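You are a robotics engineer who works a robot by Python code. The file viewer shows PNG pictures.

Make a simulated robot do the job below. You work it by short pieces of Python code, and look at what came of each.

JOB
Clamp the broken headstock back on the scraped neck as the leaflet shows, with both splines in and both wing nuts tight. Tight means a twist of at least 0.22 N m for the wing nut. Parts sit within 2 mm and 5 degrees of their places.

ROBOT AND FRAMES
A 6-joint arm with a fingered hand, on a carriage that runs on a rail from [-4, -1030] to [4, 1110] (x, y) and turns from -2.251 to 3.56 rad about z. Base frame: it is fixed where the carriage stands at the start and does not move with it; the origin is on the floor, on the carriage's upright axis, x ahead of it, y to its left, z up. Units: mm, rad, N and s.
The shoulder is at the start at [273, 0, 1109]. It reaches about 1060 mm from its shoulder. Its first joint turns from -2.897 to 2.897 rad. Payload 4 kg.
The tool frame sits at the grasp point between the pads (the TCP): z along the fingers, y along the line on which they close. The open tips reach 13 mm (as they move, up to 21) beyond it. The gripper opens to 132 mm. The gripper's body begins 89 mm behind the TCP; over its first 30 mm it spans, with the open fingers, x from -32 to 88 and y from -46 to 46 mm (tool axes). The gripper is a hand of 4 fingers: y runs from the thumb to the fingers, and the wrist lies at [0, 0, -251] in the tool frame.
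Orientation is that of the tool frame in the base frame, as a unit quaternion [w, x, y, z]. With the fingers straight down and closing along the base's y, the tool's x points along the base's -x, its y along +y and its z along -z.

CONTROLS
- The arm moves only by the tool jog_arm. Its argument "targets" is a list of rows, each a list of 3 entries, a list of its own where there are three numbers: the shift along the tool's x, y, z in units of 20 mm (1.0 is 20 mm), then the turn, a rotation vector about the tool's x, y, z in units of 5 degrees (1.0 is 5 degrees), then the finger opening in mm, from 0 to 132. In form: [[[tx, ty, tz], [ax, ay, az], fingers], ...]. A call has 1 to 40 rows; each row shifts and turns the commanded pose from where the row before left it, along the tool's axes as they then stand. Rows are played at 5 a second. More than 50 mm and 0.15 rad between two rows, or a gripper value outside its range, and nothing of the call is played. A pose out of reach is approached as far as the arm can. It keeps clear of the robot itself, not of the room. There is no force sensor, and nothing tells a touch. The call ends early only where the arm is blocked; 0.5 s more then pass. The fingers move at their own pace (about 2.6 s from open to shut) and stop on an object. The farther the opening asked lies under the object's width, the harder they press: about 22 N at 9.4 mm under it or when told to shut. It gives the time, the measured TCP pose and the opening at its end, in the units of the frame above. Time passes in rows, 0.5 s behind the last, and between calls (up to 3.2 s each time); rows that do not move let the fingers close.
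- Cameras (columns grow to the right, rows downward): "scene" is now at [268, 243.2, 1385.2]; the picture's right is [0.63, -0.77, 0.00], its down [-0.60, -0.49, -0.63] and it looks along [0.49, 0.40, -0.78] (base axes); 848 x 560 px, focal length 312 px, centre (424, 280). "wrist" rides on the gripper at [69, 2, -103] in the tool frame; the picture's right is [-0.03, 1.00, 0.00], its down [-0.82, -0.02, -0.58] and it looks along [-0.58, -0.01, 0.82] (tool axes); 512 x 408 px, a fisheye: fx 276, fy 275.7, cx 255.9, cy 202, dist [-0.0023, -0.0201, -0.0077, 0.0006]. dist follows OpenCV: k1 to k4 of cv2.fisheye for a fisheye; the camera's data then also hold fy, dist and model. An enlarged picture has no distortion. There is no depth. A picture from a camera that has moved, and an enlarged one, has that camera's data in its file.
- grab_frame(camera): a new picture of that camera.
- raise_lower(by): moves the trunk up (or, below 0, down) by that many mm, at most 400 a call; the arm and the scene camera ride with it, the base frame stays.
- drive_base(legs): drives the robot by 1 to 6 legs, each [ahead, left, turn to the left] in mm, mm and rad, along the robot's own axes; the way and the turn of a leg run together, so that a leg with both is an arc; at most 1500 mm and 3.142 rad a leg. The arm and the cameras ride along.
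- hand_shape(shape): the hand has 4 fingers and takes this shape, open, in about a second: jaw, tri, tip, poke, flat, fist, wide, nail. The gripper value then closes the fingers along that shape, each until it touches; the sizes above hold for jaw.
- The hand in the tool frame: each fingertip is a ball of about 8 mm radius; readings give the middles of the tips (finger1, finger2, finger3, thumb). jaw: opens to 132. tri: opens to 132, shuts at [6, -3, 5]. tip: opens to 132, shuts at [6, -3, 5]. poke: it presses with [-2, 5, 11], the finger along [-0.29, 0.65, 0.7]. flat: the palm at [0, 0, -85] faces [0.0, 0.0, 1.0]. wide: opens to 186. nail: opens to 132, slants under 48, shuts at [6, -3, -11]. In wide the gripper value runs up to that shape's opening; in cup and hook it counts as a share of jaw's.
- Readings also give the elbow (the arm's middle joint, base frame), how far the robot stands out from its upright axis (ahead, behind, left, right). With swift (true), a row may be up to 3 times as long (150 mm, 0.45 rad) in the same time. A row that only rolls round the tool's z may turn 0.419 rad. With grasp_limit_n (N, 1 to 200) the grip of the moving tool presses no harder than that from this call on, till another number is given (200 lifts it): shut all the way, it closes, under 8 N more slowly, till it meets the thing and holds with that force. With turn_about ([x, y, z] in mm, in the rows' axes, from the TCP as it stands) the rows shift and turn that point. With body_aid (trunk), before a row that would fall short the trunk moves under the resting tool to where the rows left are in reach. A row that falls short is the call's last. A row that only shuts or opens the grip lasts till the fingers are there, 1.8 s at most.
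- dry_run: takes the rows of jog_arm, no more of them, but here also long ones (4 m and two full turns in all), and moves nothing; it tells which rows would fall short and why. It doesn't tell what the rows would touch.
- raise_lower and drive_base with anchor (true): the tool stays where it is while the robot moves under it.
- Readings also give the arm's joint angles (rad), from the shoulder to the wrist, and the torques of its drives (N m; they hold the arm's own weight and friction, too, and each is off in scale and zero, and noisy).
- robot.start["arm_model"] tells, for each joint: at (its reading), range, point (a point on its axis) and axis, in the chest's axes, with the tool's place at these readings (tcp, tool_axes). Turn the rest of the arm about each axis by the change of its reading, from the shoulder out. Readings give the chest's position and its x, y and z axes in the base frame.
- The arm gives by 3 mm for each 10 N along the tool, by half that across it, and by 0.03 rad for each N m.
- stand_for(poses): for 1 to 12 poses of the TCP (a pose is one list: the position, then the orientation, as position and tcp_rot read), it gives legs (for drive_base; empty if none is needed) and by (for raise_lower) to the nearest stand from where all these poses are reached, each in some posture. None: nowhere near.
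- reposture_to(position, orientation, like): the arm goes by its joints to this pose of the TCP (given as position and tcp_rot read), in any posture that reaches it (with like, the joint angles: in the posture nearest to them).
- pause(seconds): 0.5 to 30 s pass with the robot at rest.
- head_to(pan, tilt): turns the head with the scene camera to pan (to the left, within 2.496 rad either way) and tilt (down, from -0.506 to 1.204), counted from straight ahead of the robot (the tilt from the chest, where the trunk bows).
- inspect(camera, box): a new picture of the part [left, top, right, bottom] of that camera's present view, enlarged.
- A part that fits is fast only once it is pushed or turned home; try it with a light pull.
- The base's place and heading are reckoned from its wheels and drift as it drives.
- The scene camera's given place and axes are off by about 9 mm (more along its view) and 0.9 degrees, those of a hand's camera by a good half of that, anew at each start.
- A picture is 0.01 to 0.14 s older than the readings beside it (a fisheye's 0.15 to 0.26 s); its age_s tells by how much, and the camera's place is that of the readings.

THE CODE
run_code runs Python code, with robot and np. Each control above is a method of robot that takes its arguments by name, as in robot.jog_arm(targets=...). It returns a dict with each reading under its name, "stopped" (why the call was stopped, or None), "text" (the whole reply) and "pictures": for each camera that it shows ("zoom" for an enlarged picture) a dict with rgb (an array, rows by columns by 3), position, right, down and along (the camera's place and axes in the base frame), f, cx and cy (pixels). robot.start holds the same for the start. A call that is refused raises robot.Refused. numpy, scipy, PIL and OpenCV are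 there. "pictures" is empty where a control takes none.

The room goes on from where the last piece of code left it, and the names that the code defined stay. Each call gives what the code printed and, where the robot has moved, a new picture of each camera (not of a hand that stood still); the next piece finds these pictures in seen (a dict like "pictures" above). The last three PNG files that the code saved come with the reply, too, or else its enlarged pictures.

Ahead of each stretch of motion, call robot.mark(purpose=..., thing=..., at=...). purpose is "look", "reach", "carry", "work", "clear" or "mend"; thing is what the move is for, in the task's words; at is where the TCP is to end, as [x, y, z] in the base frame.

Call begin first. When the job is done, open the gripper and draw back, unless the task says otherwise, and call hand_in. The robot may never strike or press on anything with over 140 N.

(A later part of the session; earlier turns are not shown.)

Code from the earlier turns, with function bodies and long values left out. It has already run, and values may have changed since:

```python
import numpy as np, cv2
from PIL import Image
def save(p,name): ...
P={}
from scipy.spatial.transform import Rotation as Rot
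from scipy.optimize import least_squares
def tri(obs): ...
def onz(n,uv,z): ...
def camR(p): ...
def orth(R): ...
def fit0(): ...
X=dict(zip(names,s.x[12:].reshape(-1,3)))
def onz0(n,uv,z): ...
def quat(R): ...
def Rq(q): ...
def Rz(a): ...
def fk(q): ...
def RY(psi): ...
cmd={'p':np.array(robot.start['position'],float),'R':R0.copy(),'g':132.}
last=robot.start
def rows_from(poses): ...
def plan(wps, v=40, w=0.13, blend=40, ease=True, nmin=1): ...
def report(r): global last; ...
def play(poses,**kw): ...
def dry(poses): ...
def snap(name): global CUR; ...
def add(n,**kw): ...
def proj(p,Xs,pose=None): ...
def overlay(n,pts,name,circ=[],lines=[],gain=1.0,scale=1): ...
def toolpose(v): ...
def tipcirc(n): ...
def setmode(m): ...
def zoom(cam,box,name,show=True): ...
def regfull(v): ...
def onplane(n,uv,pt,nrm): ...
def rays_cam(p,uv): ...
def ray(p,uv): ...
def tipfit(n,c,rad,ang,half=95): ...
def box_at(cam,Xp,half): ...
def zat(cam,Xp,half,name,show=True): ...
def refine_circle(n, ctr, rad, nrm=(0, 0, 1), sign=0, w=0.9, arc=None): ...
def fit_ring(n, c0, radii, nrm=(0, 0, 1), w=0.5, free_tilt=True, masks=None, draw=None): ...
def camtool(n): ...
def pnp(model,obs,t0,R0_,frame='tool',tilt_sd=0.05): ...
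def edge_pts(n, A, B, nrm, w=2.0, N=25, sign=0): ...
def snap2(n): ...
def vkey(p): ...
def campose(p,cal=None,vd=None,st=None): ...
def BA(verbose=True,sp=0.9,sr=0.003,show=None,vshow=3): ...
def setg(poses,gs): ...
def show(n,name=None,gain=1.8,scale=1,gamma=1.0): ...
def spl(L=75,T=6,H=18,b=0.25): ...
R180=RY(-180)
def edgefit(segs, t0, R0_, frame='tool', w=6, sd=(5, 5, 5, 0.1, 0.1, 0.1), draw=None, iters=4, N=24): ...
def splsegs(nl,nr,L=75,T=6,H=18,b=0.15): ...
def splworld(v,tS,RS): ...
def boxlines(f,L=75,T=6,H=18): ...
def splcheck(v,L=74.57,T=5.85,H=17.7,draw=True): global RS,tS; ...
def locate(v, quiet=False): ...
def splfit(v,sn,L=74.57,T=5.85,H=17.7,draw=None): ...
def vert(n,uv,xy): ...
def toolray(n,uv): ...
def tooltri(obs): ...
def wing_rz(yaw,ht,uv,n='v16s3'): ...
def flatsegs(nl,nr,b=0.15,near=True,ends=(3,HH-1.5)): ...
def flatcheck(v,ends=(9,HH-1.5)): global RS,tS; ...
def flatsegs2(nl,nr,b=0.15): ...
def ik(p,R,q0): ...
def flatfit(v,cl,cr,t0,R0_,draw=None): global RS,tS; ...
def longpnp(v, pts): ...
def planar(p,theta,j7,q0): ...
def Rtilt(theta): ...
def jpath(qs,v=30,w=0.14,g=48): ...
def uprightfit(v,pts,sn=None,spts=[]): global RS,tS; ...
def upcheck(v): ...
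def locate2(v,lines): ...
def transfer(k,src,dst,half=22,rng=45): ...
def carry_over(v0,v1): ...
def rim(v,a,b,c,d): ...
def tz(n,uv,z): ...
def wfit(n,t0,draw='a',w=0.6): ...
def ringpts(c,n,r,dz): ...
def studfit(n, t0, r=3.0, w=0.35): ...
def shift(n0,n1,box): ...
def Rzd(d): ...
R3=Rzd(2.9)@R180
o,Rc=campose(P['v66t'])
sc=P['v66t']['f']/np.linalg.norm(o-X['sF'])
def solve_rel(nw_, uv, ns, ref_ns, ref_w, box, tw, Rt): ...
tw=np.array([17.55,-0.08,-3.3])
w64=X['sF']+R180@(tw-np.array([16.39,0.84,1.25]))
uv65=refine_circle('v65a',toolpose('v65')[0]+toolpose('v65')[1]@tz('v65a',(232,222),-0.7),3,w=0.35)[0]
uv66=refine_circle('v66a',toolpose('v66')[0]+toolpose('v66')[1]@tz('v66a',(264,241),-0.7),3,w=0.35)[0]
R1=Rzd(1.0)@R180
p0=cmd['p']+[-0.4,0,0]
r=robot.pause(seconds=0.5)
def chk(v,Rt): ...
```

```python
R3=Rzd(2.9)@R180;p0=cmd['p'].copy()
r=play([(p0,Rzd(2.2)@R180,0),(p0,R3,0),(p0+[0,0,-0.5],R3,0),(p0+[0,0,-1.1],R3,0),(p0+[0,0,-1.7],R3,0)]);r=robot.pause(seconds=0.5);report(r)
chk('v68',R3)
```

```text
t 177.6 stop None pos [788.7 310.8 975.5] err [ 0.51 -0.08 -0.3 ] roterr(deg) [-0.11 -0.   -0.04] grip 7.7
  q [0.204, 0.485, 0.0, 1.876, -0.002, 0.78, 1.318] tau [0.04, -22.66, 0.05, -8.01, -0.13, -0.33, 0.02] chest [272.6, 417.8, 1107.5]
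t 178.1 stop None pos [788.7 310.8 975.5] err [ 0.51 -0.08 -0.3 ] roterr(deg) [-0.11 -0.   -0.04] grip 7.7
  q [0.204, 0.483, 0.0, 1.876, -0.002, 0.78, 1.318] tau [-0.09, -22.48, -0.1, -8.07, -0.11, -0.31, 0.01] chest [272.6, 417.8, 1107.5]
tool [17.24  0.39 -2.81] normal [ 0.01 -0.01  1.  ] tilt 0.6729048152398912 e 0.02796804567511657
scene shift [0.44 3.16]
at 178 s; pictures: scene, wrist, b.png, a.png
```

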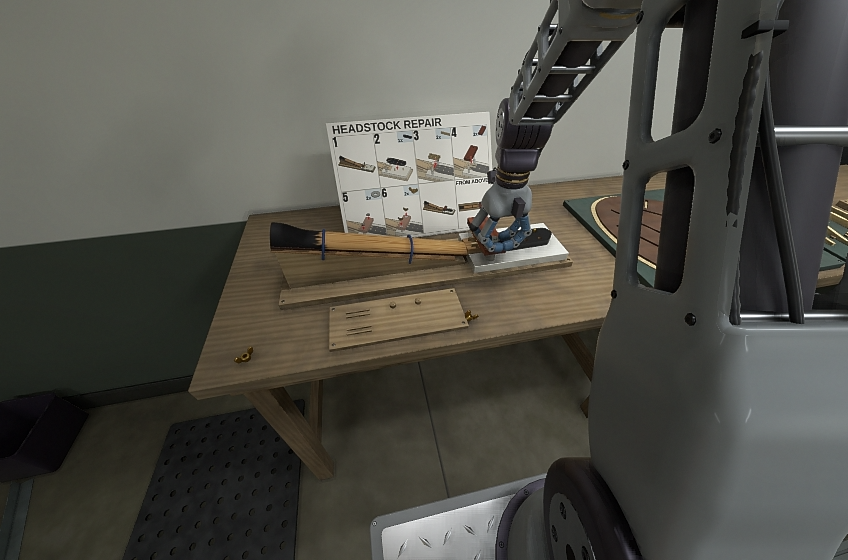

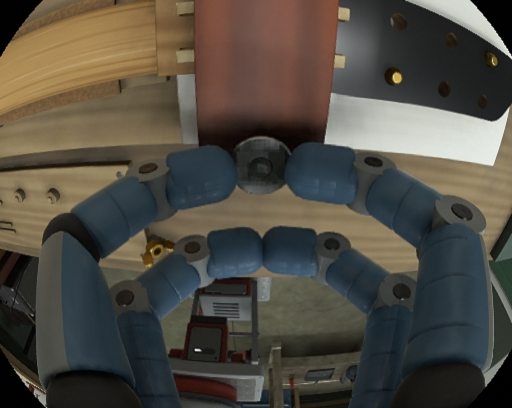

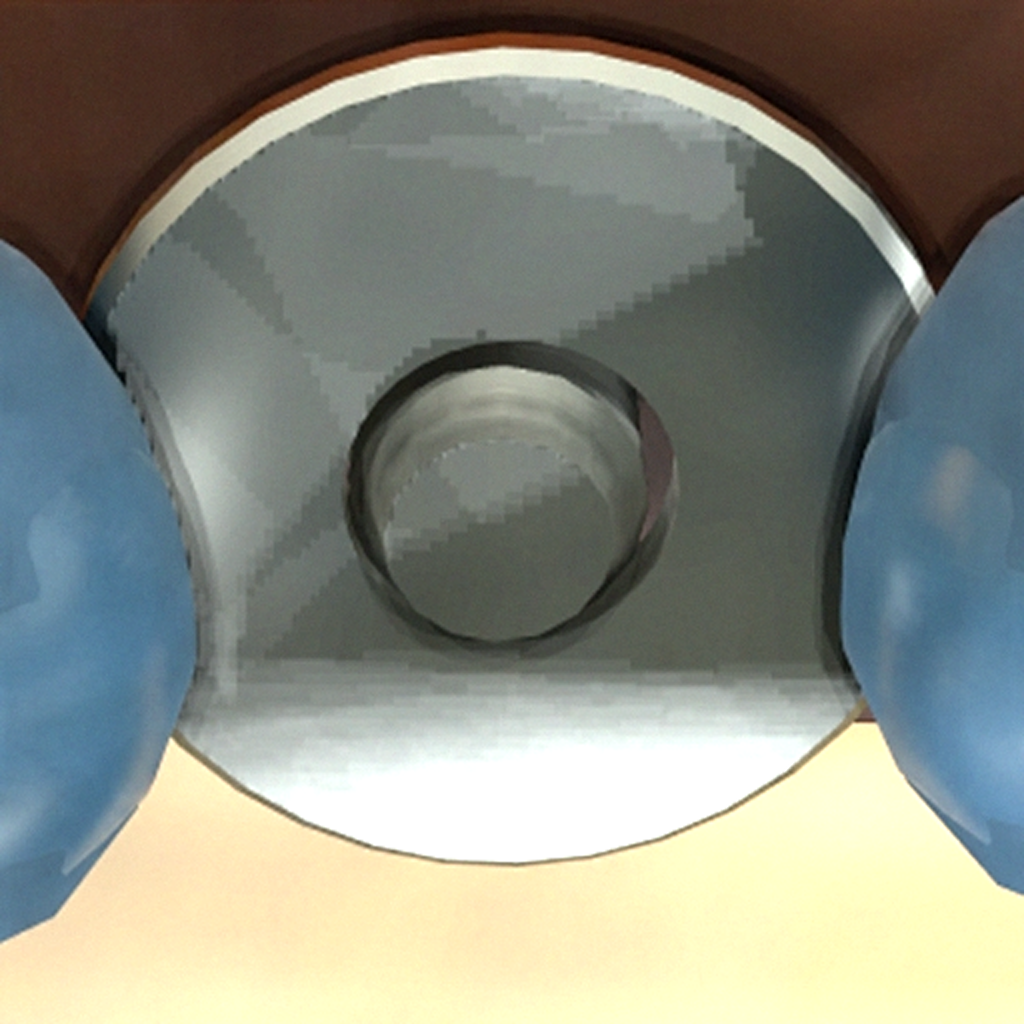

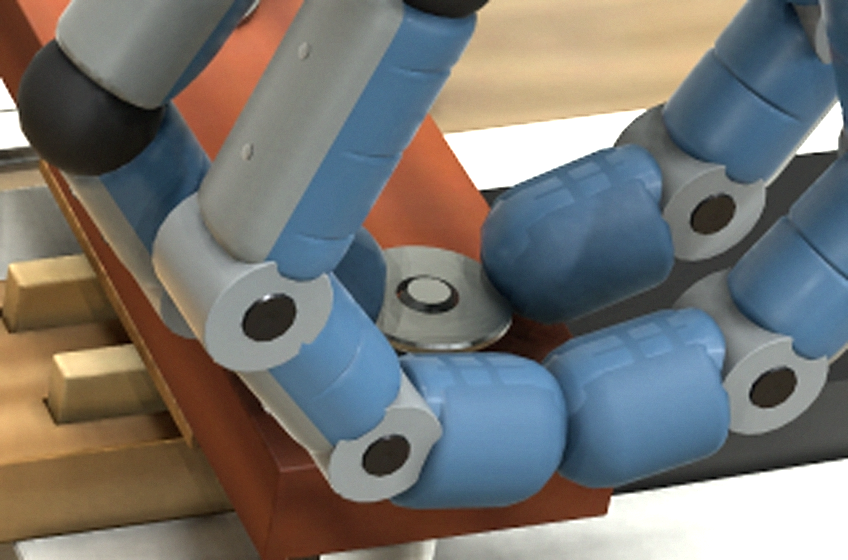

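```python
c=cmd['p'][:2]+[-0.4,0]
r=play([(np.r_[c,z],R3,0) for z in (975.2,974.2,972.8,971,969,967,965.6,964.8)])
snap2('v69');zoom('wrist',[206,120,316,230],'v69a');zat('scene',X['sF']-[0,0,8],12,'v69t')
```

```text
t 180.1 stop None pos [786.7 309.5 964.6] err [-1.09 -1.38 -0.2 ] roterr(deg) [-0.11 -0.   -0.15] grip 7.9
  q [0.206, 0.499, 0.0, 1.888, -0.003, 0.752, 1.318] tau [-0.03, -22.74, -0.17, -6.95, -0.13, 0.12, 0.04] chest [272.6, 417.8, 1107.4]
at 180 s; pictures: scene, wrist, v69a.png, v69t.png
```

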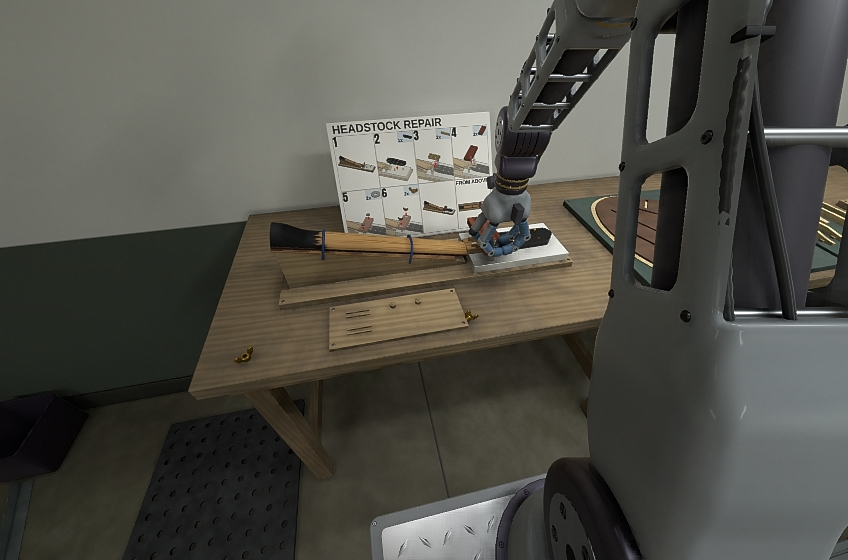

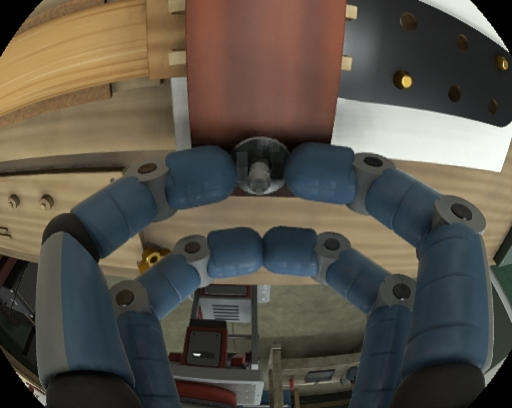

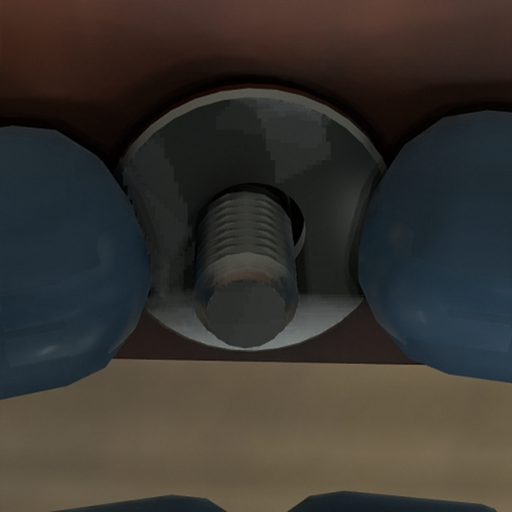

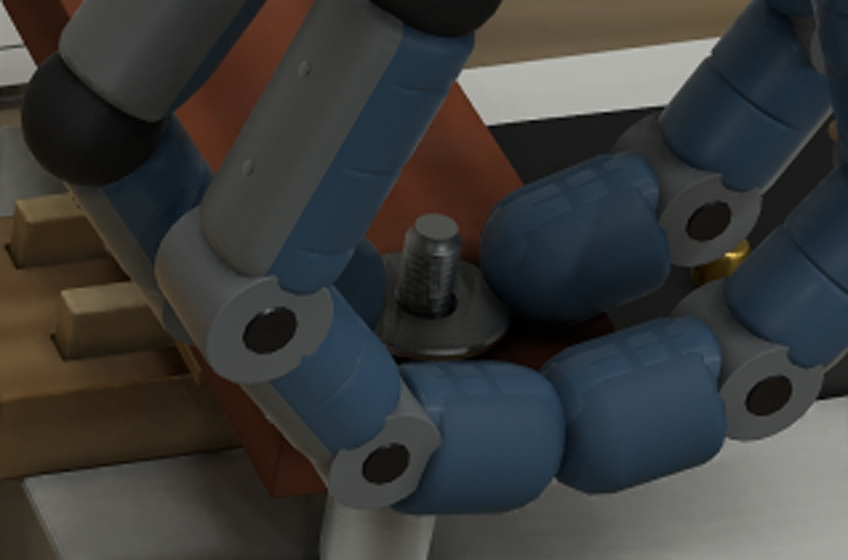

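```python
NR=np.array([668,402,890.])
zat('scene',NR,9,'v69n',show=False);zat('wrist',NR,22,'v69m',show=False)
ims=[]
for n in ['b1','w6','v1d','v15n','v16s2','v40a','v69n','v69m']:
    if n in P:
        o,R=campose(P[n]);u=proj(P[n],NR)[0];d=np.linalg.norm(o-NR);s=P[n]['f']/d
        print(n,P[n]['cam'],P[n]['rgb'].shape,'uv',u,'px/mm',round(s,2),'dir',((NR-o)/d).round(2))
def crop(n,Xc,half,size=400,gain=1.6,draw=None):
    o,R=campose(P[n]);u=proj(P[n],Xc)[0];s=np.linalg.norm(proj(P[n],Xc+R[:,0])[0]-u);k=size/(2*half*s)
    M=np.array([[k,0,size/2-k*u[0]+0.5*k-0.5],[0,k,size/2-k*u[1]+0.5*k-0.5]])
    im=cv2.warpAffine(np.clip(P[n]['rgb']*float(gain),0,255).astype(np.uint8),M,(size,size),flags=cv2.INTER_CUBIC)
    if draw is not None:
        for L in draw:
            q=((proj(P[n],np.array(L))-u)*k+size/2-0.5);cv2.polylines(im,[np.round(q*16).astype(np.int32)],False,(0,255,255),1,cv2.LINE_AA,4)
    cv2.putText(im,n,(5,18),0,0.6,(255,255,255),1)
    return im,(u,k,size)
def sheet(ns,Xc,half,name,size=400,cols=4,gain=1.6,draw=None):
    T=[crop(n,Xc,half,size,gain,draw) for n in ns];CR.update({n:t[1] for n,t in zip(ns,T)});I=[t[0] for t in T]
    while len(I)%cols: I.append(np.zeros_like(I[0]))
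    Image.fromarray(np.vstack([np.hstack(I[i:i+cols]) for i in range(0,len(I),cols)])).save(name+'.png')
CR={}
sheet(['b1','w6','v1d','v15n','v16s2','v40a','v69n','v69m'],NR,30,'a')
```

```text
b1 scene (560, 848, 3) uv [436.78 302.2 ] px/mm 5.7 dir [ 0.6   0.25 -0.76]
w6 wrist (512, 512, 3) uv [222.94 249.73] px/mm 3.3 dir [ 0.49  0.21 -0.84]
v1d wrist (512, 512, 3) uv [178.27 238.23] px/mm 3.41 dir [ 0.29  0.45 -0.85]
v15n wrist (512, 512, 3) uv [375.79 409.91] px/mm 1.12 dir [-0.59  0.11 -0.8 ]
v16s2 scene (560, 848, 3) uv [681.69 317.81] px/mm 3.32 dir [ 0.57 -0.27 -0.77]
v40a wrist (512, 512, 3) uv [147.04 458.85] px/mm 1.15 dir [-0.75  0.26 -0.6 ]
v69n scene (560, 848, 3) uv [422.44 285.67] px/mm 7.53 dir [ 0.57 -0.27 -0.77]
v69m wrist (512, 512, 3) uv [263.28 245.1 ] px/mm 7.23 dir [-0.7   0.33 -0.63]
at 180 s; pictures: a.png
```

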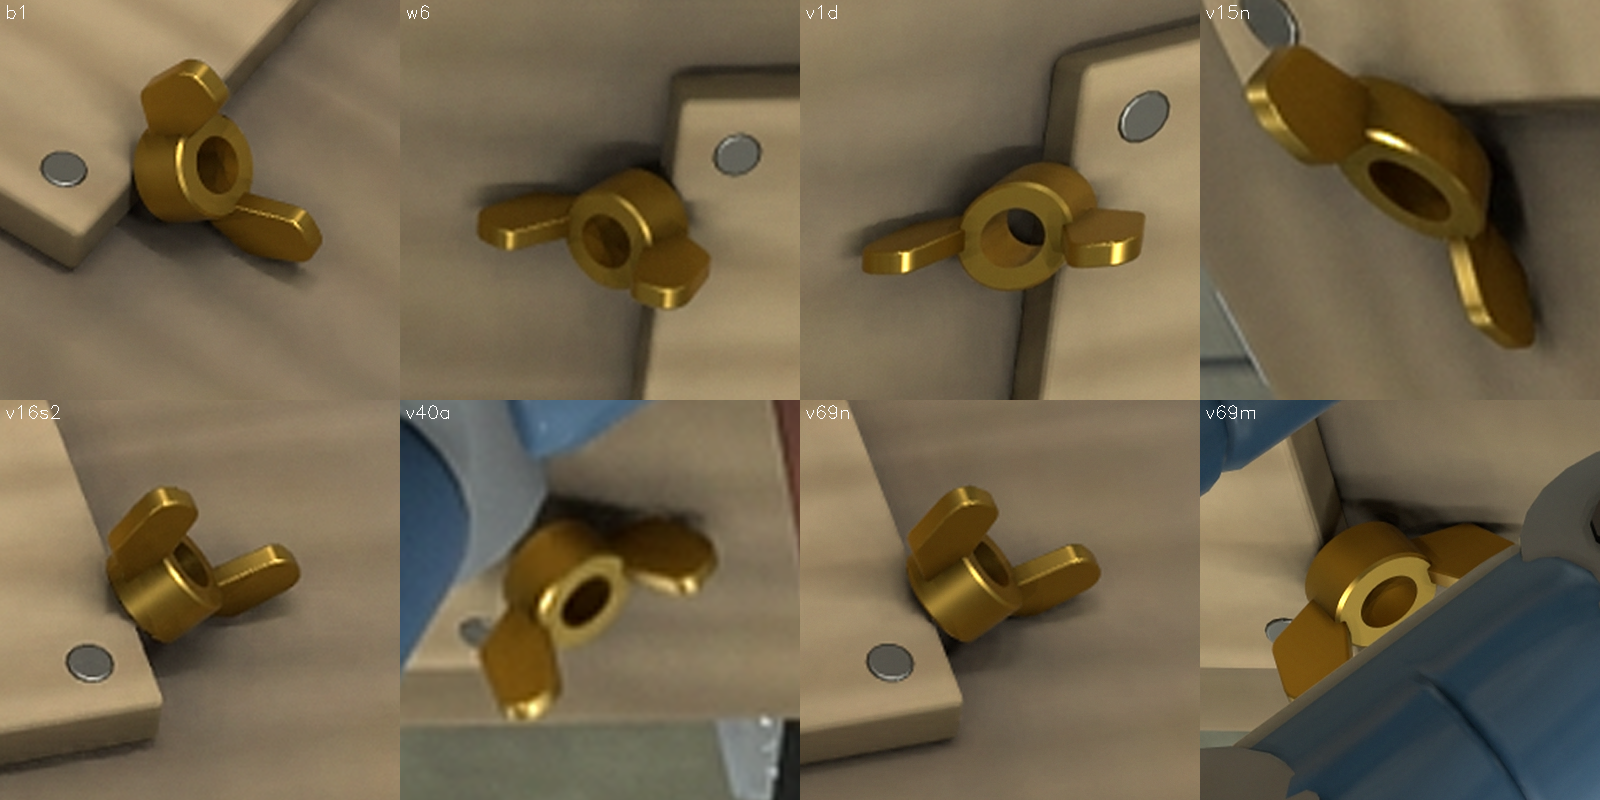

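```python
from scipy.optimize import minimize
from scipy.spatial import ConvexHull
WP=np.array([(6,0.5),(16,6.5),(18.8,13),(17.8,18.5),(10.5,18.5),(6,9.5)],float)
def nutparts(wp=None,hr=(8.5,8.0,9.5),th=2.0):
    wp=WP if wp is None else wp;t=np.linspace(0,2*np.pi,24,endpoint=False)
    hub=np.r_[np.c_[hr[0]*np.cos(t),hr[0]*np.sin(t),0*t],np.c_[hr[1]*np.cos(t),hr[1]*np.sin(t),0*t+hr[2]]]
    W=[np.array([(s*r,y,z) for r,z in wp for y in(-th,th)]) for s in(1,-1)]
    return [hub]+W
def nutlines(t,R,wp=None,hr=(8.5,8.0,9.5)):
    wp=WP if wp is None else wp;a=np.linspace(0,2*np.pi,40);L=[np.c_[r*np.cos(a),r*np.sin(a),0*a+z] for r,z in((hr[0],0),(hr[1],hr[2]),(4.4,hr[2]))]
    L+=[np.array([(s*r,y,z) for r,z in list(wp)+[wp[0]]]) for s in(1,-1) for y in(-2,2)]
    return [t+l@R.T for l in L]
def brass(im):
    f=im.astype(float)+1;q=f[...,2]/f[...,0];return np.clip((0.50-q)/0.12,0,1)
class SV:
    def __init__(s,n,Xc,half=28,size=280,mask=None):
        im,(s.u,s.k,s.size)=crop(n,Xc,half,size,1.0);s.n=n;im[:22,:70]=128;s.b=brass(im);s.im=im
        hi=(im.astype(int).sum(2)>0);s.w=np.ones(im.shape[:2]);f=im.astype(float)
        s.w[(f[...,2]>f[...,0]*1.05)]=0   # blue fingers and grey: unknown
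        if mask: mask(s.w)
        s.pose=campose(P[n])
    def render(s,t,R,parts):
        m=np.zeros((s.size,s.size),np.uint8)
        for V in parts:
            q=(proj(P[s.n],t+V@R.T,s.pose)-s.u)*s.k+s.size/2-0.5
            cv2.fillConvexPoly(m,np.round(cv2.convexHull(q.astype(np.float32))[:,0]*16).astype(np.int32),255,cv2.LINE_AA,4)
        return m/255.
    def res(s,t,R,parts,sig=1.5):
        return (cv2.GaussianBlur((s.render(t,R,parts)-s.b)*s.w,(0,0),sig))[::2,::2].ravel()
def fitnut(views,t0,R0,shape=False,offs=True,wp=None,hr=(8.5,8,9.5),sig=2.0,sd_off=1.0):
    wp=WP.copy() if wp is None else wp;nv=len(views)
    def un(x):
        R=Rot.from_rotvec(x[3:6]/20).as_matrix()@R0;w=wp.copy();h=np.array(hr,float)
        if shape: w[:5]+=x[6+2*nv:16+2*nv].reshape(5,2);h=h+x[16+2*nv:19+2*nv]
        return t0+x[:3],R,w,h
    def f(x):
        t,R,w,h=un(x);parts=nutparts(w,h);r=[]
        for i,v in enumerate(views):
            d=v.pose[1][:,:2]@x[6+2*i:8+2*i]*(1 if offs else 0);r.append(v.res(t+d,R,parts,sig))
        return np.r_[np.concatenate(r),x[6:6+2*nv]/sd_off,x[6+2*nv:]*0.5]
    x=np.zeros(6+2*nv+(13 if shape else 0))
    def J(x):
        return np.array([(f(x+0.2*e)-f(x-0.2*e))/0.4 for e in np.eye(len(x))]).T
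    s=least_squares(f,x,jac=J,max_nfev=25);t,R,w,h=un(s.x);print('cost',round(s.cost,1),'t',t,'axis',R[:,2],'wing',R[:,0],'offs',s.x[6:6+2*nv].round(1))
    return t,R,w,h
VS=[SV(n,NR) for n in ['b1','w6','v1d','v15n','v69n','v40a']]
Image.fromarray((np.hstack([v.b for v in VS])*255).astype(np.uint8)).save('b.png')
cp=lambda n,x,y:(np.array([x,y])-200)/CR[n][1]+CR[n][0]
def tri2(obs):
    A=np.zeros((3,3));b=np.zeros(3)
    for n,uv in obs:
        o,d=ray(P[n],uv);d=d/np.linalg.norm(d);M=np.eye(3)-np.outer(d,d);A+=M;b+=M@o
    return np.linalg.solve(A,b)
h=tri2([('b1',cp('b1',217,166)),('w6',cp('w6',206,242)),('v1d',cp('v1d',211,238)),('v15n',cp('v15n',210,190)),('v69n',cp('v69n',190,162))])
A=tri2([('b1',cp('b1',200,66)),('w6',cp('w6',272,300)),('v1d',cp('v1d',318,255)),('v15n',cp('v15n',55,97)),('v69n',cp('v69n',165,92))])
B=tri2([('b1',cp('b1',318,238)),('w6',cp('w6',82,228)),('v1d',cp('v1d',66,262)),('v15n',cp('v15n',300,342)),('v69n',cp('v69n',297,170))])
print(h,A,B,np.linalg.norm(A-B))
ex=(A-B)/np.linalg.norm(A-B);ez=(A+B)/2-h;print(np.linalg.norm(ez));ez-=ex*(ez@ex);ez/=np.linalg.norm(ez);R0n=np.c_[ex,np.cross(ez,ex),ez];t0n=h-9.5*ez
tR,RR,w,hh=fitnut(VS,t0n,R0n,sig=3)
tR,RR,w,hh=fitnut(VS,tR,RR,shape=True,sig=1.5);print(w,hh)
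sheet(['b1','w6','v1d','v15n','v16s2','v40a','v69n','v69m'],NR,30,'a',draw=nutlines(tR,RR,w,hh))
```

```text
[672.8  402.51 893.5 ] [672.1  408.54 912.09] [673.01 384.75 888.4 ] 33.58442644619091
8.93779746678595
cost 297.5 t [673.83 410.22 881.96] axis [-0.04 -0.73  0.68] wing [-0.06  0.68  0.73] offs [ 0.8 -2.3  0.7  2.2  1.8  0.9 -3.7  0.3  1.4 -2.5 -0.3  4.2]
cost 245.9 t [673.   409.96 886.03] axis [-0.03 -0.72  0.69] wing [-0.05  0.69  0.72] offs [ 0.3 -0.   0.1  0.5  0.1  0.4  0.3  0.7  0.5 -0.3  0.3  0.1]
[[ 5.6   1.88]
 [16.07  7.37]
 [17.77 13.94]
 [17.34 18.11]
 [11.72 19.18]
 [ 6.    9.5 ]] [7.85 8.11 9.03]
at 180 s; pictures: b.png, a.png
```

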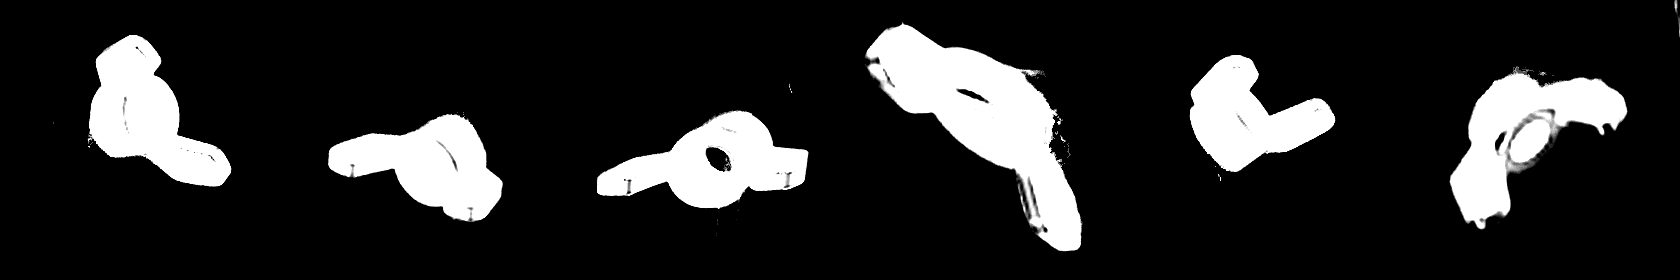

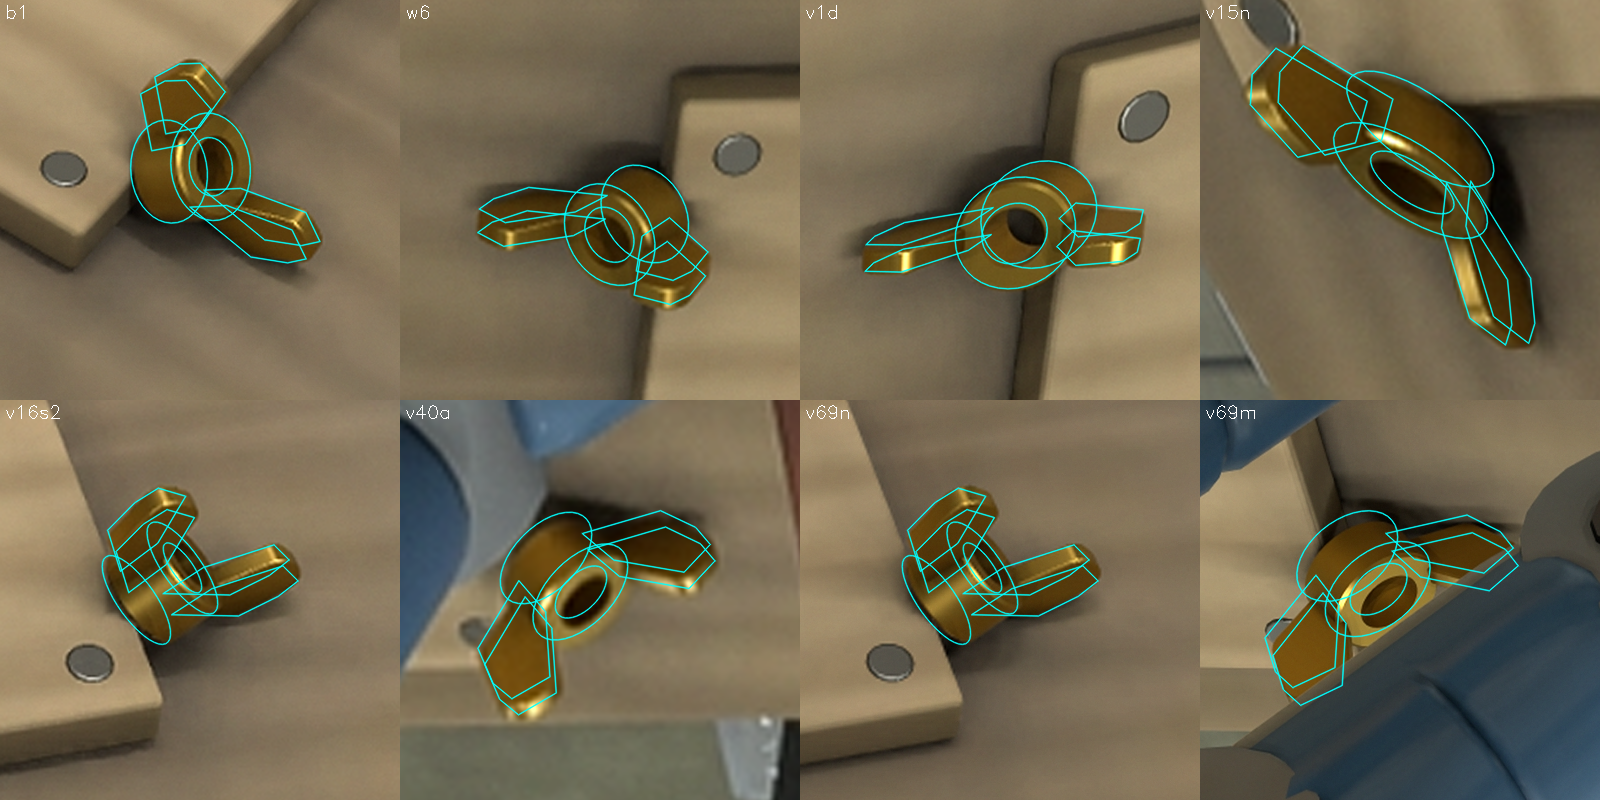

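```python
WP=w.copy();HR=(8.0,8.0,9.2);tR0,RR0=tR.copy(),RR.copy()
NL=X['nutL'].copy();print(NL,X['lf'],X['lf2'])
zat('scene',NL,9,'v69l',show=False)
ns=[]
for n in P:
    try:
        o,R=campose(P[n]);u=proj(P[n],NL)[0];d=np.linalg.norm(o-NL);s=P[n]['f']/d;H,Wd=P[n]['rgb'].shape[:2]
        if (NL-o)@R[:,2]>0 and 10<u[0]<Wd-10 and 10<u[1]<H-10 and s>1.2: print(n,P[n]['cam'],u,round(s,2),((NL-o)/d).round(2));ns.append(n)
    except Exception as e: pass
sheet(ns[:8],NL,30,'a')
zoom('scene',[320,105,500,240],'lfz')
```

```text
[671.18 847.53 889.39] [979.1  227.43 886.  ] [982.3  236.4  891.72]
a1 scene [280.58 272.03] 1.64 [ 0.45  0.69 -0.57]
v16s3 scene [420.97 292.92] 6.31 [ 0.55  0.38 -0.74]
v17s2 scene [261.99 447.34] 3.6 [ 0.55  0.38 -0.74]
v18s scene [160.83 492.22] 3.36 [ 0.55  0.38 -0.74]
v27_wrist wrist [399.13 165.74] 1.6 [ 0.07  0.63 -0.77]
v27s scene [160.55 492.6 ] 3.36 [ 0.55  0.38 -0.74]
v28_wrist wrist [423.42 195.22] 1.92 [ 0.08  0.73 -0.68]
v28s scene [161.25 492.14] 3.36 [ 0.55  0.38 -0.74]
v29_wrist wrist [419.93 193.53] 1.9 [ 0.08  0.72 -0.69]
v30_wrist wrist [420.13 191.76] 1.89 [ 0.08  0.72 -0.69]
v31_wrist wrist [407.68 178.23] 1.79 [ 0.07  0.67 -0.74]
v38n wrist [232.68 251.55] 6.73 [-0.85 -0.06 -0.53]
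v69l scene [427.36 279.57] 7.21 [ 0.55  0.38 -0.74]
at 180 s; pictures: a.png, lfz.png
```

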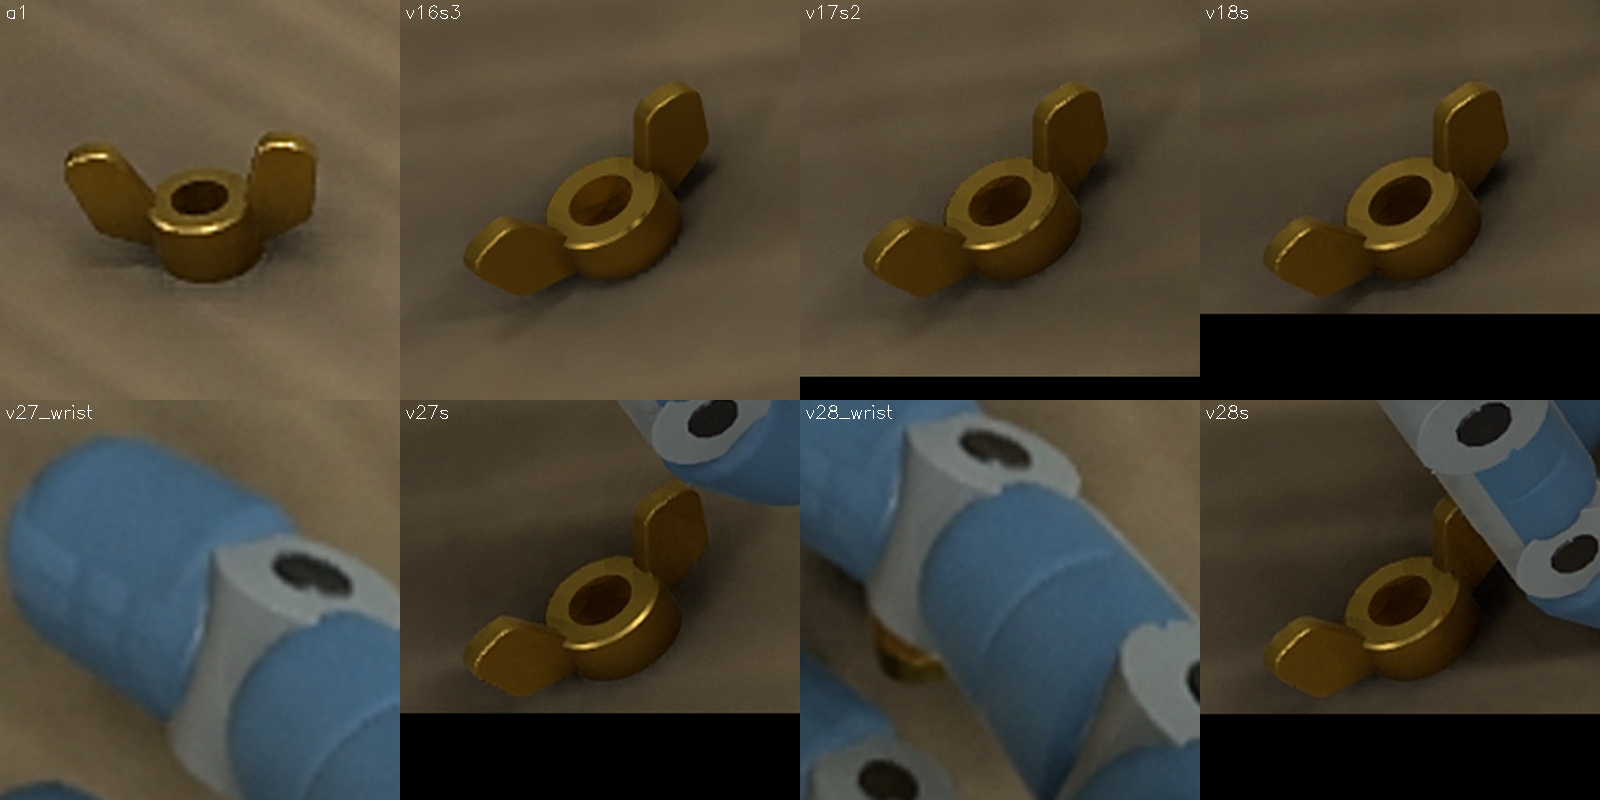

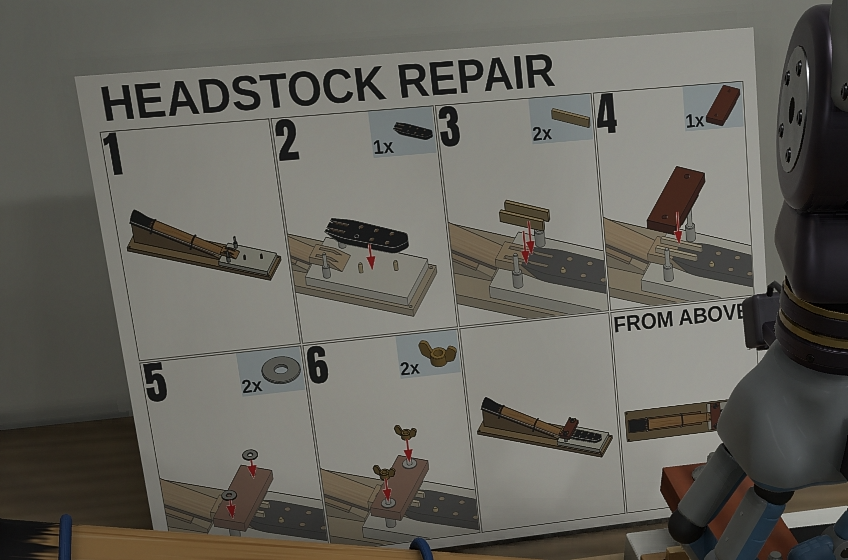

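```python
VL=[SV(n,NL) for n in ['a1','v69l','v38n']]
tL,RL,w2,h2=fitnut(VL,NL-[0,0,9.3],Rzd(-45),sig=2,wp=WP,hr=HR)
tL,RL,w2,h2=fitnut(VL,tL,RL,sig=1.5,wp=WP,hr=HR,shape=True);print(w2,h2)
yawL=np.degrees(np.arctan2(RL[1,0],RL[0,0]));print(yawL)
sheet(['a1','v69l','v38n'],NL,30,'a',cols=3,draw=nutlines(tL,RL,w2,h2))
print(RY(-45))
```

```text
cost 60.2 t [670.67 847.29 880.03] axis [0. 0. 1.] wing [ 0.71 -0.71 -0.  ] offs [ 0.3 -0.2  0.1 -0.   0.1  0.4]
cost 46.7 t [670.73 847.36 879.92] axis [0.01 0.   1.  ] wing [ 0.71 -0.7  -0.  ] offs [ 0.2 -0.2  0.1 -0.   0.2  0.6]
[[ 5.48  1.87]
 [15.7   6.52]
 [18.16 15.04]
 [17.68 17.75]
 [11.92 19.2 ]
 [ 6.    9.5 ]] [7.68 7.87 9.35]
-44.61378764324245
[[-0.71  0.71  0.  ]
 [ 0.71  0.71  0.  ]
 [ 0.    0.   -1.  ]]
at 180 s; pictures: a.png
```

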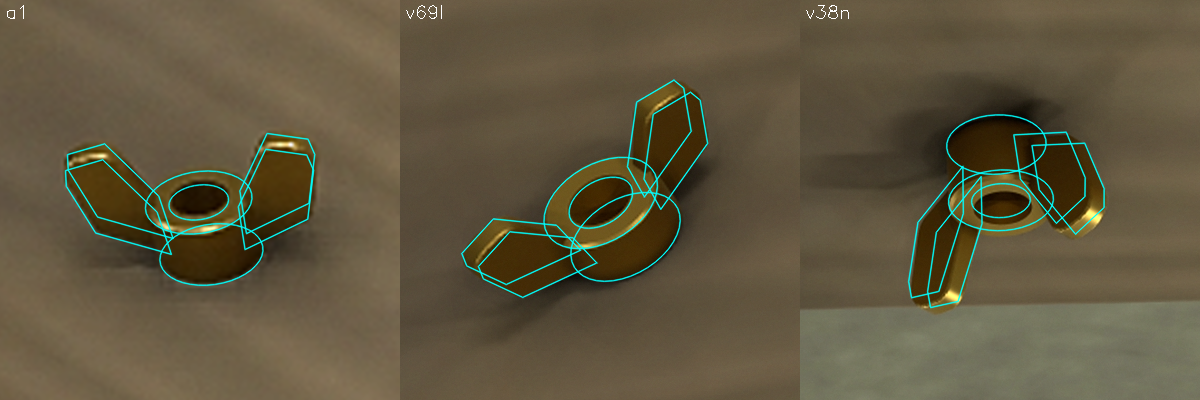

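```python
WP=np.array([(5.6,1.8),(15.8,6.8),(18.0,14.6),(17.6,17.9),(11.8,19.1),(6,9.5)]);HR=(7.8,7.9,9.4)
robot.mark(purpose='clear',thing='washer',at=[783,314,1003])
p0=cmd['p'].copy()
ps=[(p0,R3,32),(p0+[0,0,2],R3,32),(p0+[0,0,8],R3,32),(p0+[0,0,18],R3,32),(p0+[-1,1,30],R3,32),(p0+[-5,3,39],R3,32)]
r=play(ps)
robot.mark(purpose='reach',thing='wing nut',at=[670.7,847.3,897.5])
r=robot.hand_shape(shape='jaw');cmd['g']=132;report(r)
RN=RY(-44.6)
ps=plan([((725,420,1005),RY(-150),26),((685,720,985),RY(-70),26),((670.7,847,955),RN,26),((670.7,847,928),RN,26)],v=40,w=0.14,blend=40)
ps=setg(ps,[26]);print(len(ps));d=dry(ps)
```

```text
t 183.0 stop None pos [ 783.7  314.  1003.6] err [ 0.91  0.12 -0.2 ] roterr(deg) [-0.11 -0.   -0.15] grip 32.2
  q [0.201, 0.433, 0.0, 1.874, -0.002, 0.833, 1.323] tau [-0.47, -21.15, -0.1, -7.86, -0.02, 0.1, 0.03] chest [272.6, 417.8, 1107.5]
t 183.9 stop None pos [ 783.9  314.  1003.3] err [ 1.11  0.12 -0.5 ] roterr(deg) [-0.11 -0.   -0.15] grip 125.4
  q [0.201, 0.433, 0.0, 1.874, -0.002, 0.833, 1.323] tau [-0.06, -21.53, 0.0, -7.93, -0.02, 0.0, 0.02] chest [272.6, 417.8, 1107.5]
20
20 rows: every row is in reach
fingertips at the last pose, as now bent (base frame): [[710.0, 911.0, 921.0], [736.0, 886.0, 921.0], [633.0, 782.0, 921.0], [607.0, 807.0, 921.0]]
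at 184 s; pictures: scene, wrist
```

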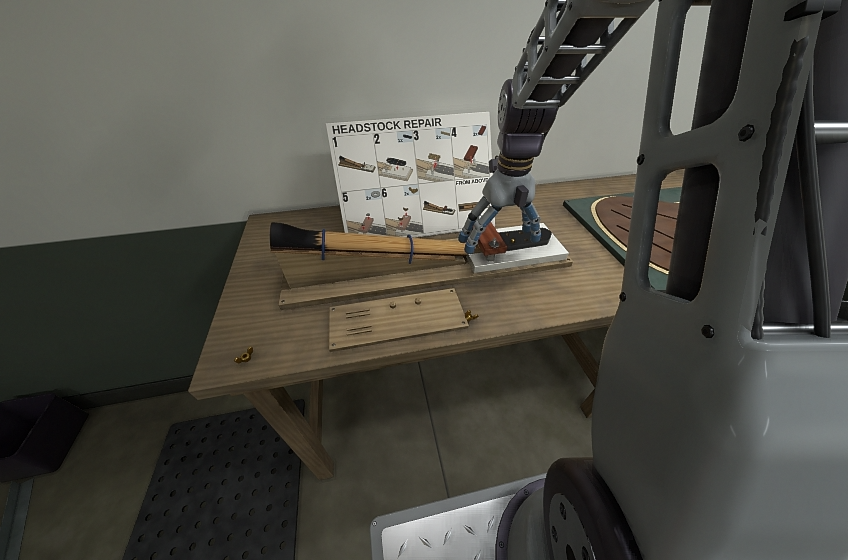

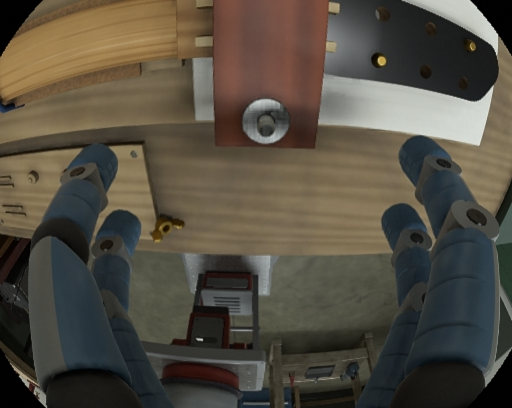

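```python
snap2('v70');zat('wrist',NR+[4,0,4],22,'v70n',show=False);zat('wrist',X['sF']-[0,0,8],35,'v70f',show=False);zoom('wrist',[340,0,500,110],'v70p',show=False)
zat('scene',[856,312,965],26,'v70s',show=False)
r=play(ps,grasp_limit_n=12);r=robot.pause(seconds=0.5);report(r)
snap2('v71');zat('wrist',tL+[0,0,10],42,'v71a',show=False);zat('scene',tL+[0,0,20],22,'v71s',show=False)
show('v70s','a',1.6);show('v71a','b',1.8);show('v71s','c',1.8)
```

```text
t 188.4 stop None pos [671.9 848.8 924. ] err [ 1.2  1.8 -4. ] roterr(deg) [-0.02 -0.36 -0.07] grip 25.1
  q [-0.826, 0.668, 0.0, 1.7, -0.007, 0.768, 0.037] tau [0.52, -26.56, 0.03, -7.33, 0.04, 0.0, -0.07] chest [272.6, 417.8, 1107.5]
t 188.9 stop None pos [672.1 848.5 924.2] err [ 1.4  1.5 -3.8] roterr(deg) [ 0.13 -0.3  -0.07] grip 25.1
  q [-0.824, 0.668, 0.0, 1.702, -0.005, 0.766, 0.037] tau [-0.07, -26.38, -0.09, -7.1, -0.01, 0.01, 0.0] chest [272.6, 417.8, 1107.5]
at 189 s; pictures: scene, wrist, a.png, b.png, c.png
```

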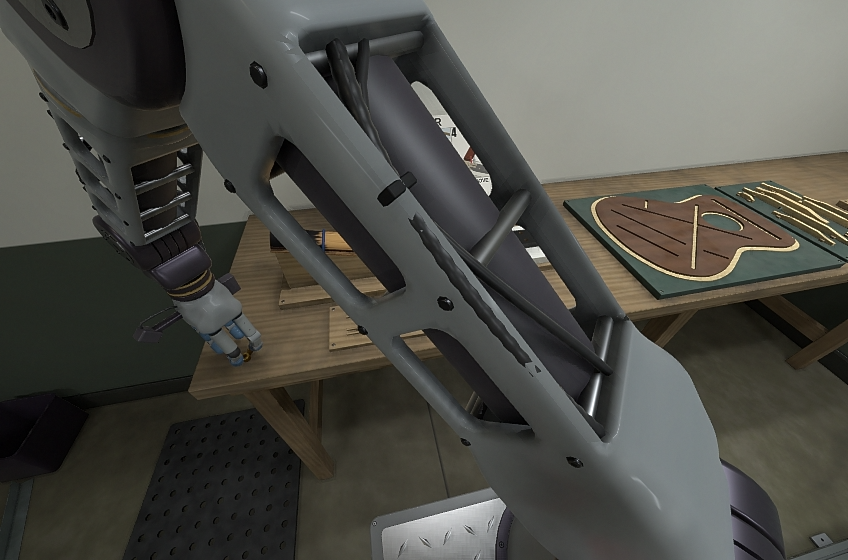

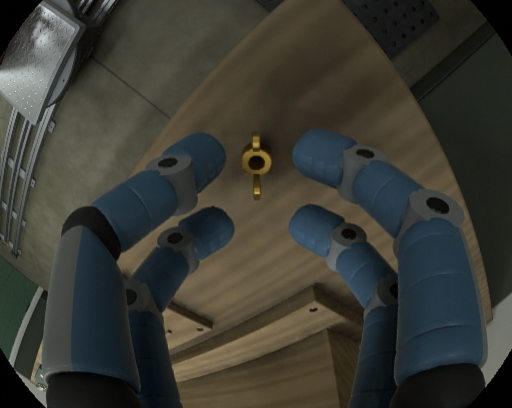

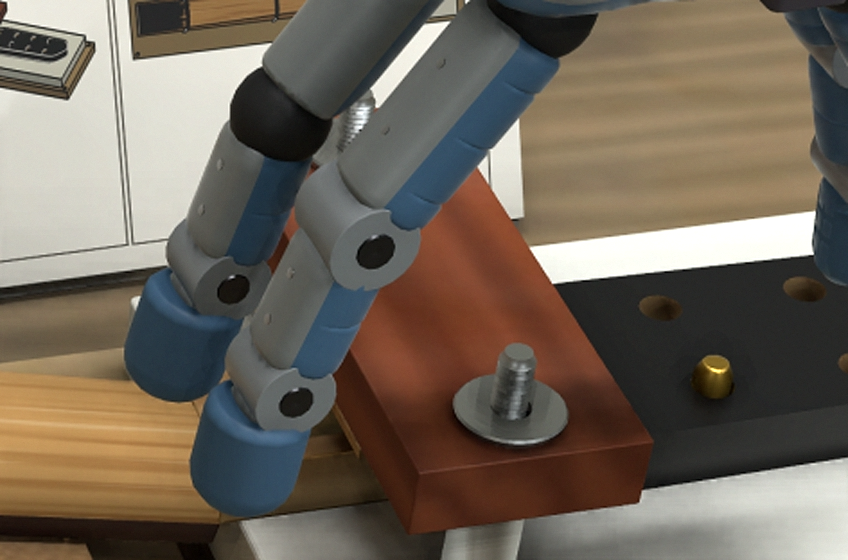

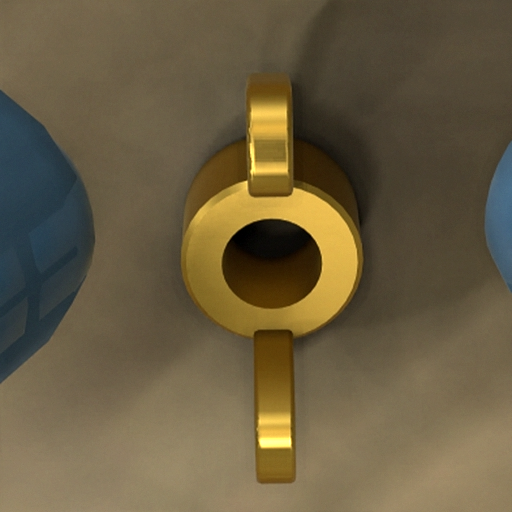

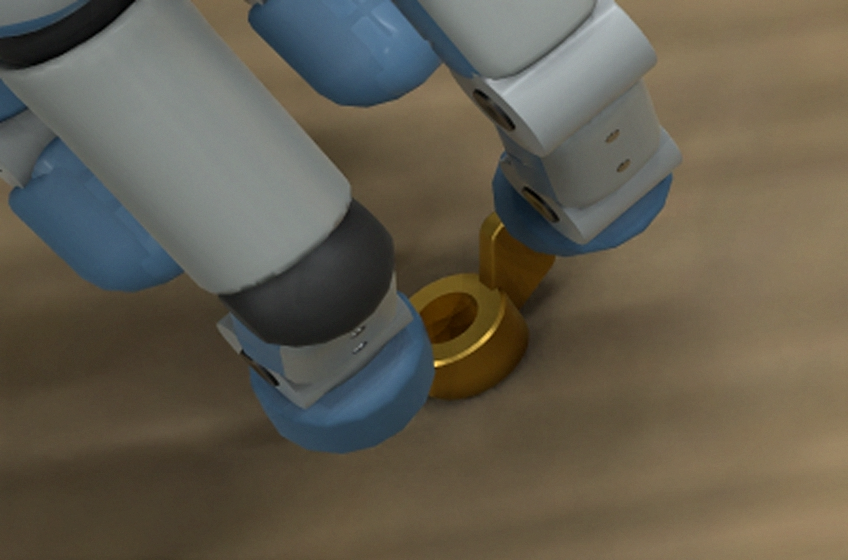

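```python
p,R=toolpose('v71');print(p)
V=[SV('v71a',tL+[0,0,10],half=24,size=300)]
t1,R1_,_,_=fitnut(V,tL,Rzd(-44.6),offs=False,wp=WP,hr=HR,sig=2)
print('tool',R.T@(t1-p),R.T@R1_)
for z in (p[2]-889.4,): print('hole',tz('v71a',(272,263),z),tz('v71a',(222,263),z),tz('v71a',(322,263),z),'hub',tz('v71a',(181,260),z+.5),tz('v71a',(363,258),z+.5))
print('wings',tz('v71a',(270,110),p[2]-898),tz('v71a',(276,482),p[2]-897.8))
sheet(['v71a'],tL+[0,0,10],24,'a',size=700,cols=1,draw=nutlines(t1,R1_,WP,HR))
print(fk(np.array(last['joint angles']))[0] if 1 else '', last['fingertips'])
```

```text
[672.67 849.15 924.2 ]
cost 75.0 t [672.02 848.14 879.24] axis [ 0.01 -0.01  1.  ] wing [ 0.71 -0.71 -0.02] offs [0. 0.]
tool [-0.14 -1.41 44.95] [[-1.   -0.01 -0.02]
 [-0.01  1.    0.  ]
 [ 0.02  0.   -1.  ]]
hole [ 0.02 -1.43 34.8 ] [ 0.13 -5.81 34.8 ] [-0.09  2.96 34.8 ] hub [ 0.26 -9.43 35.3 ] [ 0.06  6.58 35.3 ]
wings [17.53 -1.23 26.2 ] [-17.54  -1.5   26.4 ]
[ 398.96  429.79 -184.77] [[18.6, 21.3, 4.8], [-18.6, 20.9, 4.9], [-18.4, -21.9, 5.5], [18.3, -21.3, 6.0]]
at 189 s; pictures: a.png
```

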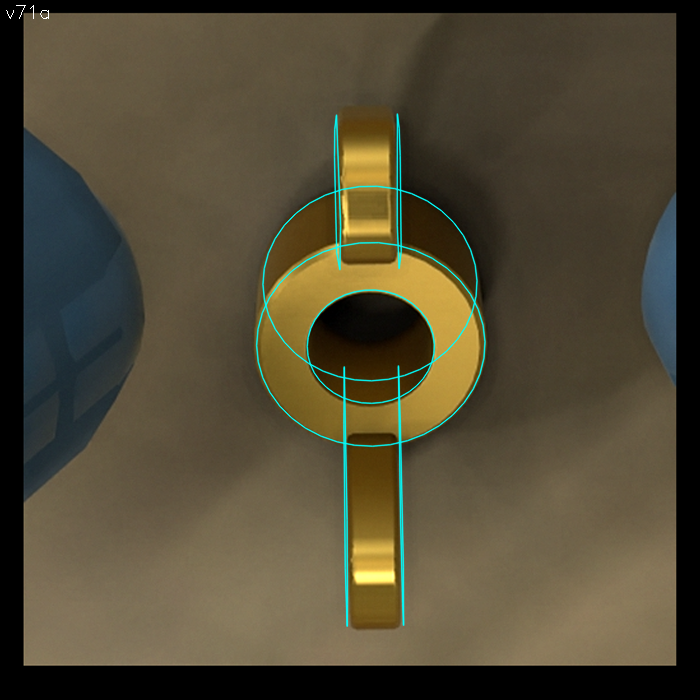

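```python
c=cmd['p']+RN@np.array([0,-1.0,0])
ps=[(np.r_[c[:2],z],RN,26) for z in (925,919,912,906.5,902.5,900.6)]
r=play(ps);r=robot.pause(seconds=0.5);report(r)
snap2('v72');zoom('wrist',[196,128,326,258],'v72a',show=False);zat('scene',tL+[0,0,15],14,'v72s',show=False)
show('v72a','b',1.8);show('v72s','c',1.8)
def nut_tool(n,t0,yaw=0,half=24,draw='a',R0=None):
    p,R=toolpose(P[n]['view']);Rn=R@(np.diag([1,-1,-1.])@Rzd(yaw) if R0 is None else R0);t=p+R@np.array(t0,float);Xc=t+Rn[:,2]*10
    v=SV(n,Xc,half=half,size=300);v.w[v.im.sum(2)==0]=0
    t1,R1,_,_=fitnut([v],t,Rn,offs=False,wp=WP,hr=HR,sig=2)
    tt,Rt=R.T@(t1-p),R.T@R1;print('nut in tool',tt,'axis',Rt[:,2],'wing yaw(base sense)',np.degrees(np.arctan2(-Rt[1,0],Rt[0,0])))
    if draw: sheet([n],Xc,half,draw,size=600,cols=1,draw=nutlines(t1,R1,WP,HR))
    return tt,Rt
nut_tool('v72a',[0,-0.4,17.5])
```

```text
t 190.5 stop None pos [671.4 845.9 897.2] err [ 1.4  -0.39 -3.4 ] roterr(deg) [ 0.13 -0.3  -0.07] grip 25.1
  q [-0.824, 0.705, 0.0, 1.719, -0.007, 0.714, 0.037] tau [-0.14, -26.27, -0.23, -6.88, -0.02, -0.03, -0.01] chest [272.7, 417.8, 1107.4]
t 191.0 stop None pos [671.4 845.9 897.3] err [ 1.4  -0.39 -3.3 ] roterr(deg) [ 0.13 -0.3  -0.07] grip 25.1
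  q [-0.824, 0.705, 0.0, 1.719, -0.007, 0.714, 0.037] tau [-0.15, -26.51, -0.05, -7.14, -0.03, 0.05, 0.0] chest [272.6, 417.8, 1107.5]
cost 65.7 t [672.76 847.18 878.61] axis [-0.   -0.01  1.  ] wing [-0.71  0.71  0.  ] offs [0. 0.]
nut in tool [-0.07  0.9  18.69] axis [-0.01 -0.   -1.  ] wing yaw(base sense) -0.45170961447978136
at 191 s; pictures: scene, wrist, b.png, c.png, a.png
```

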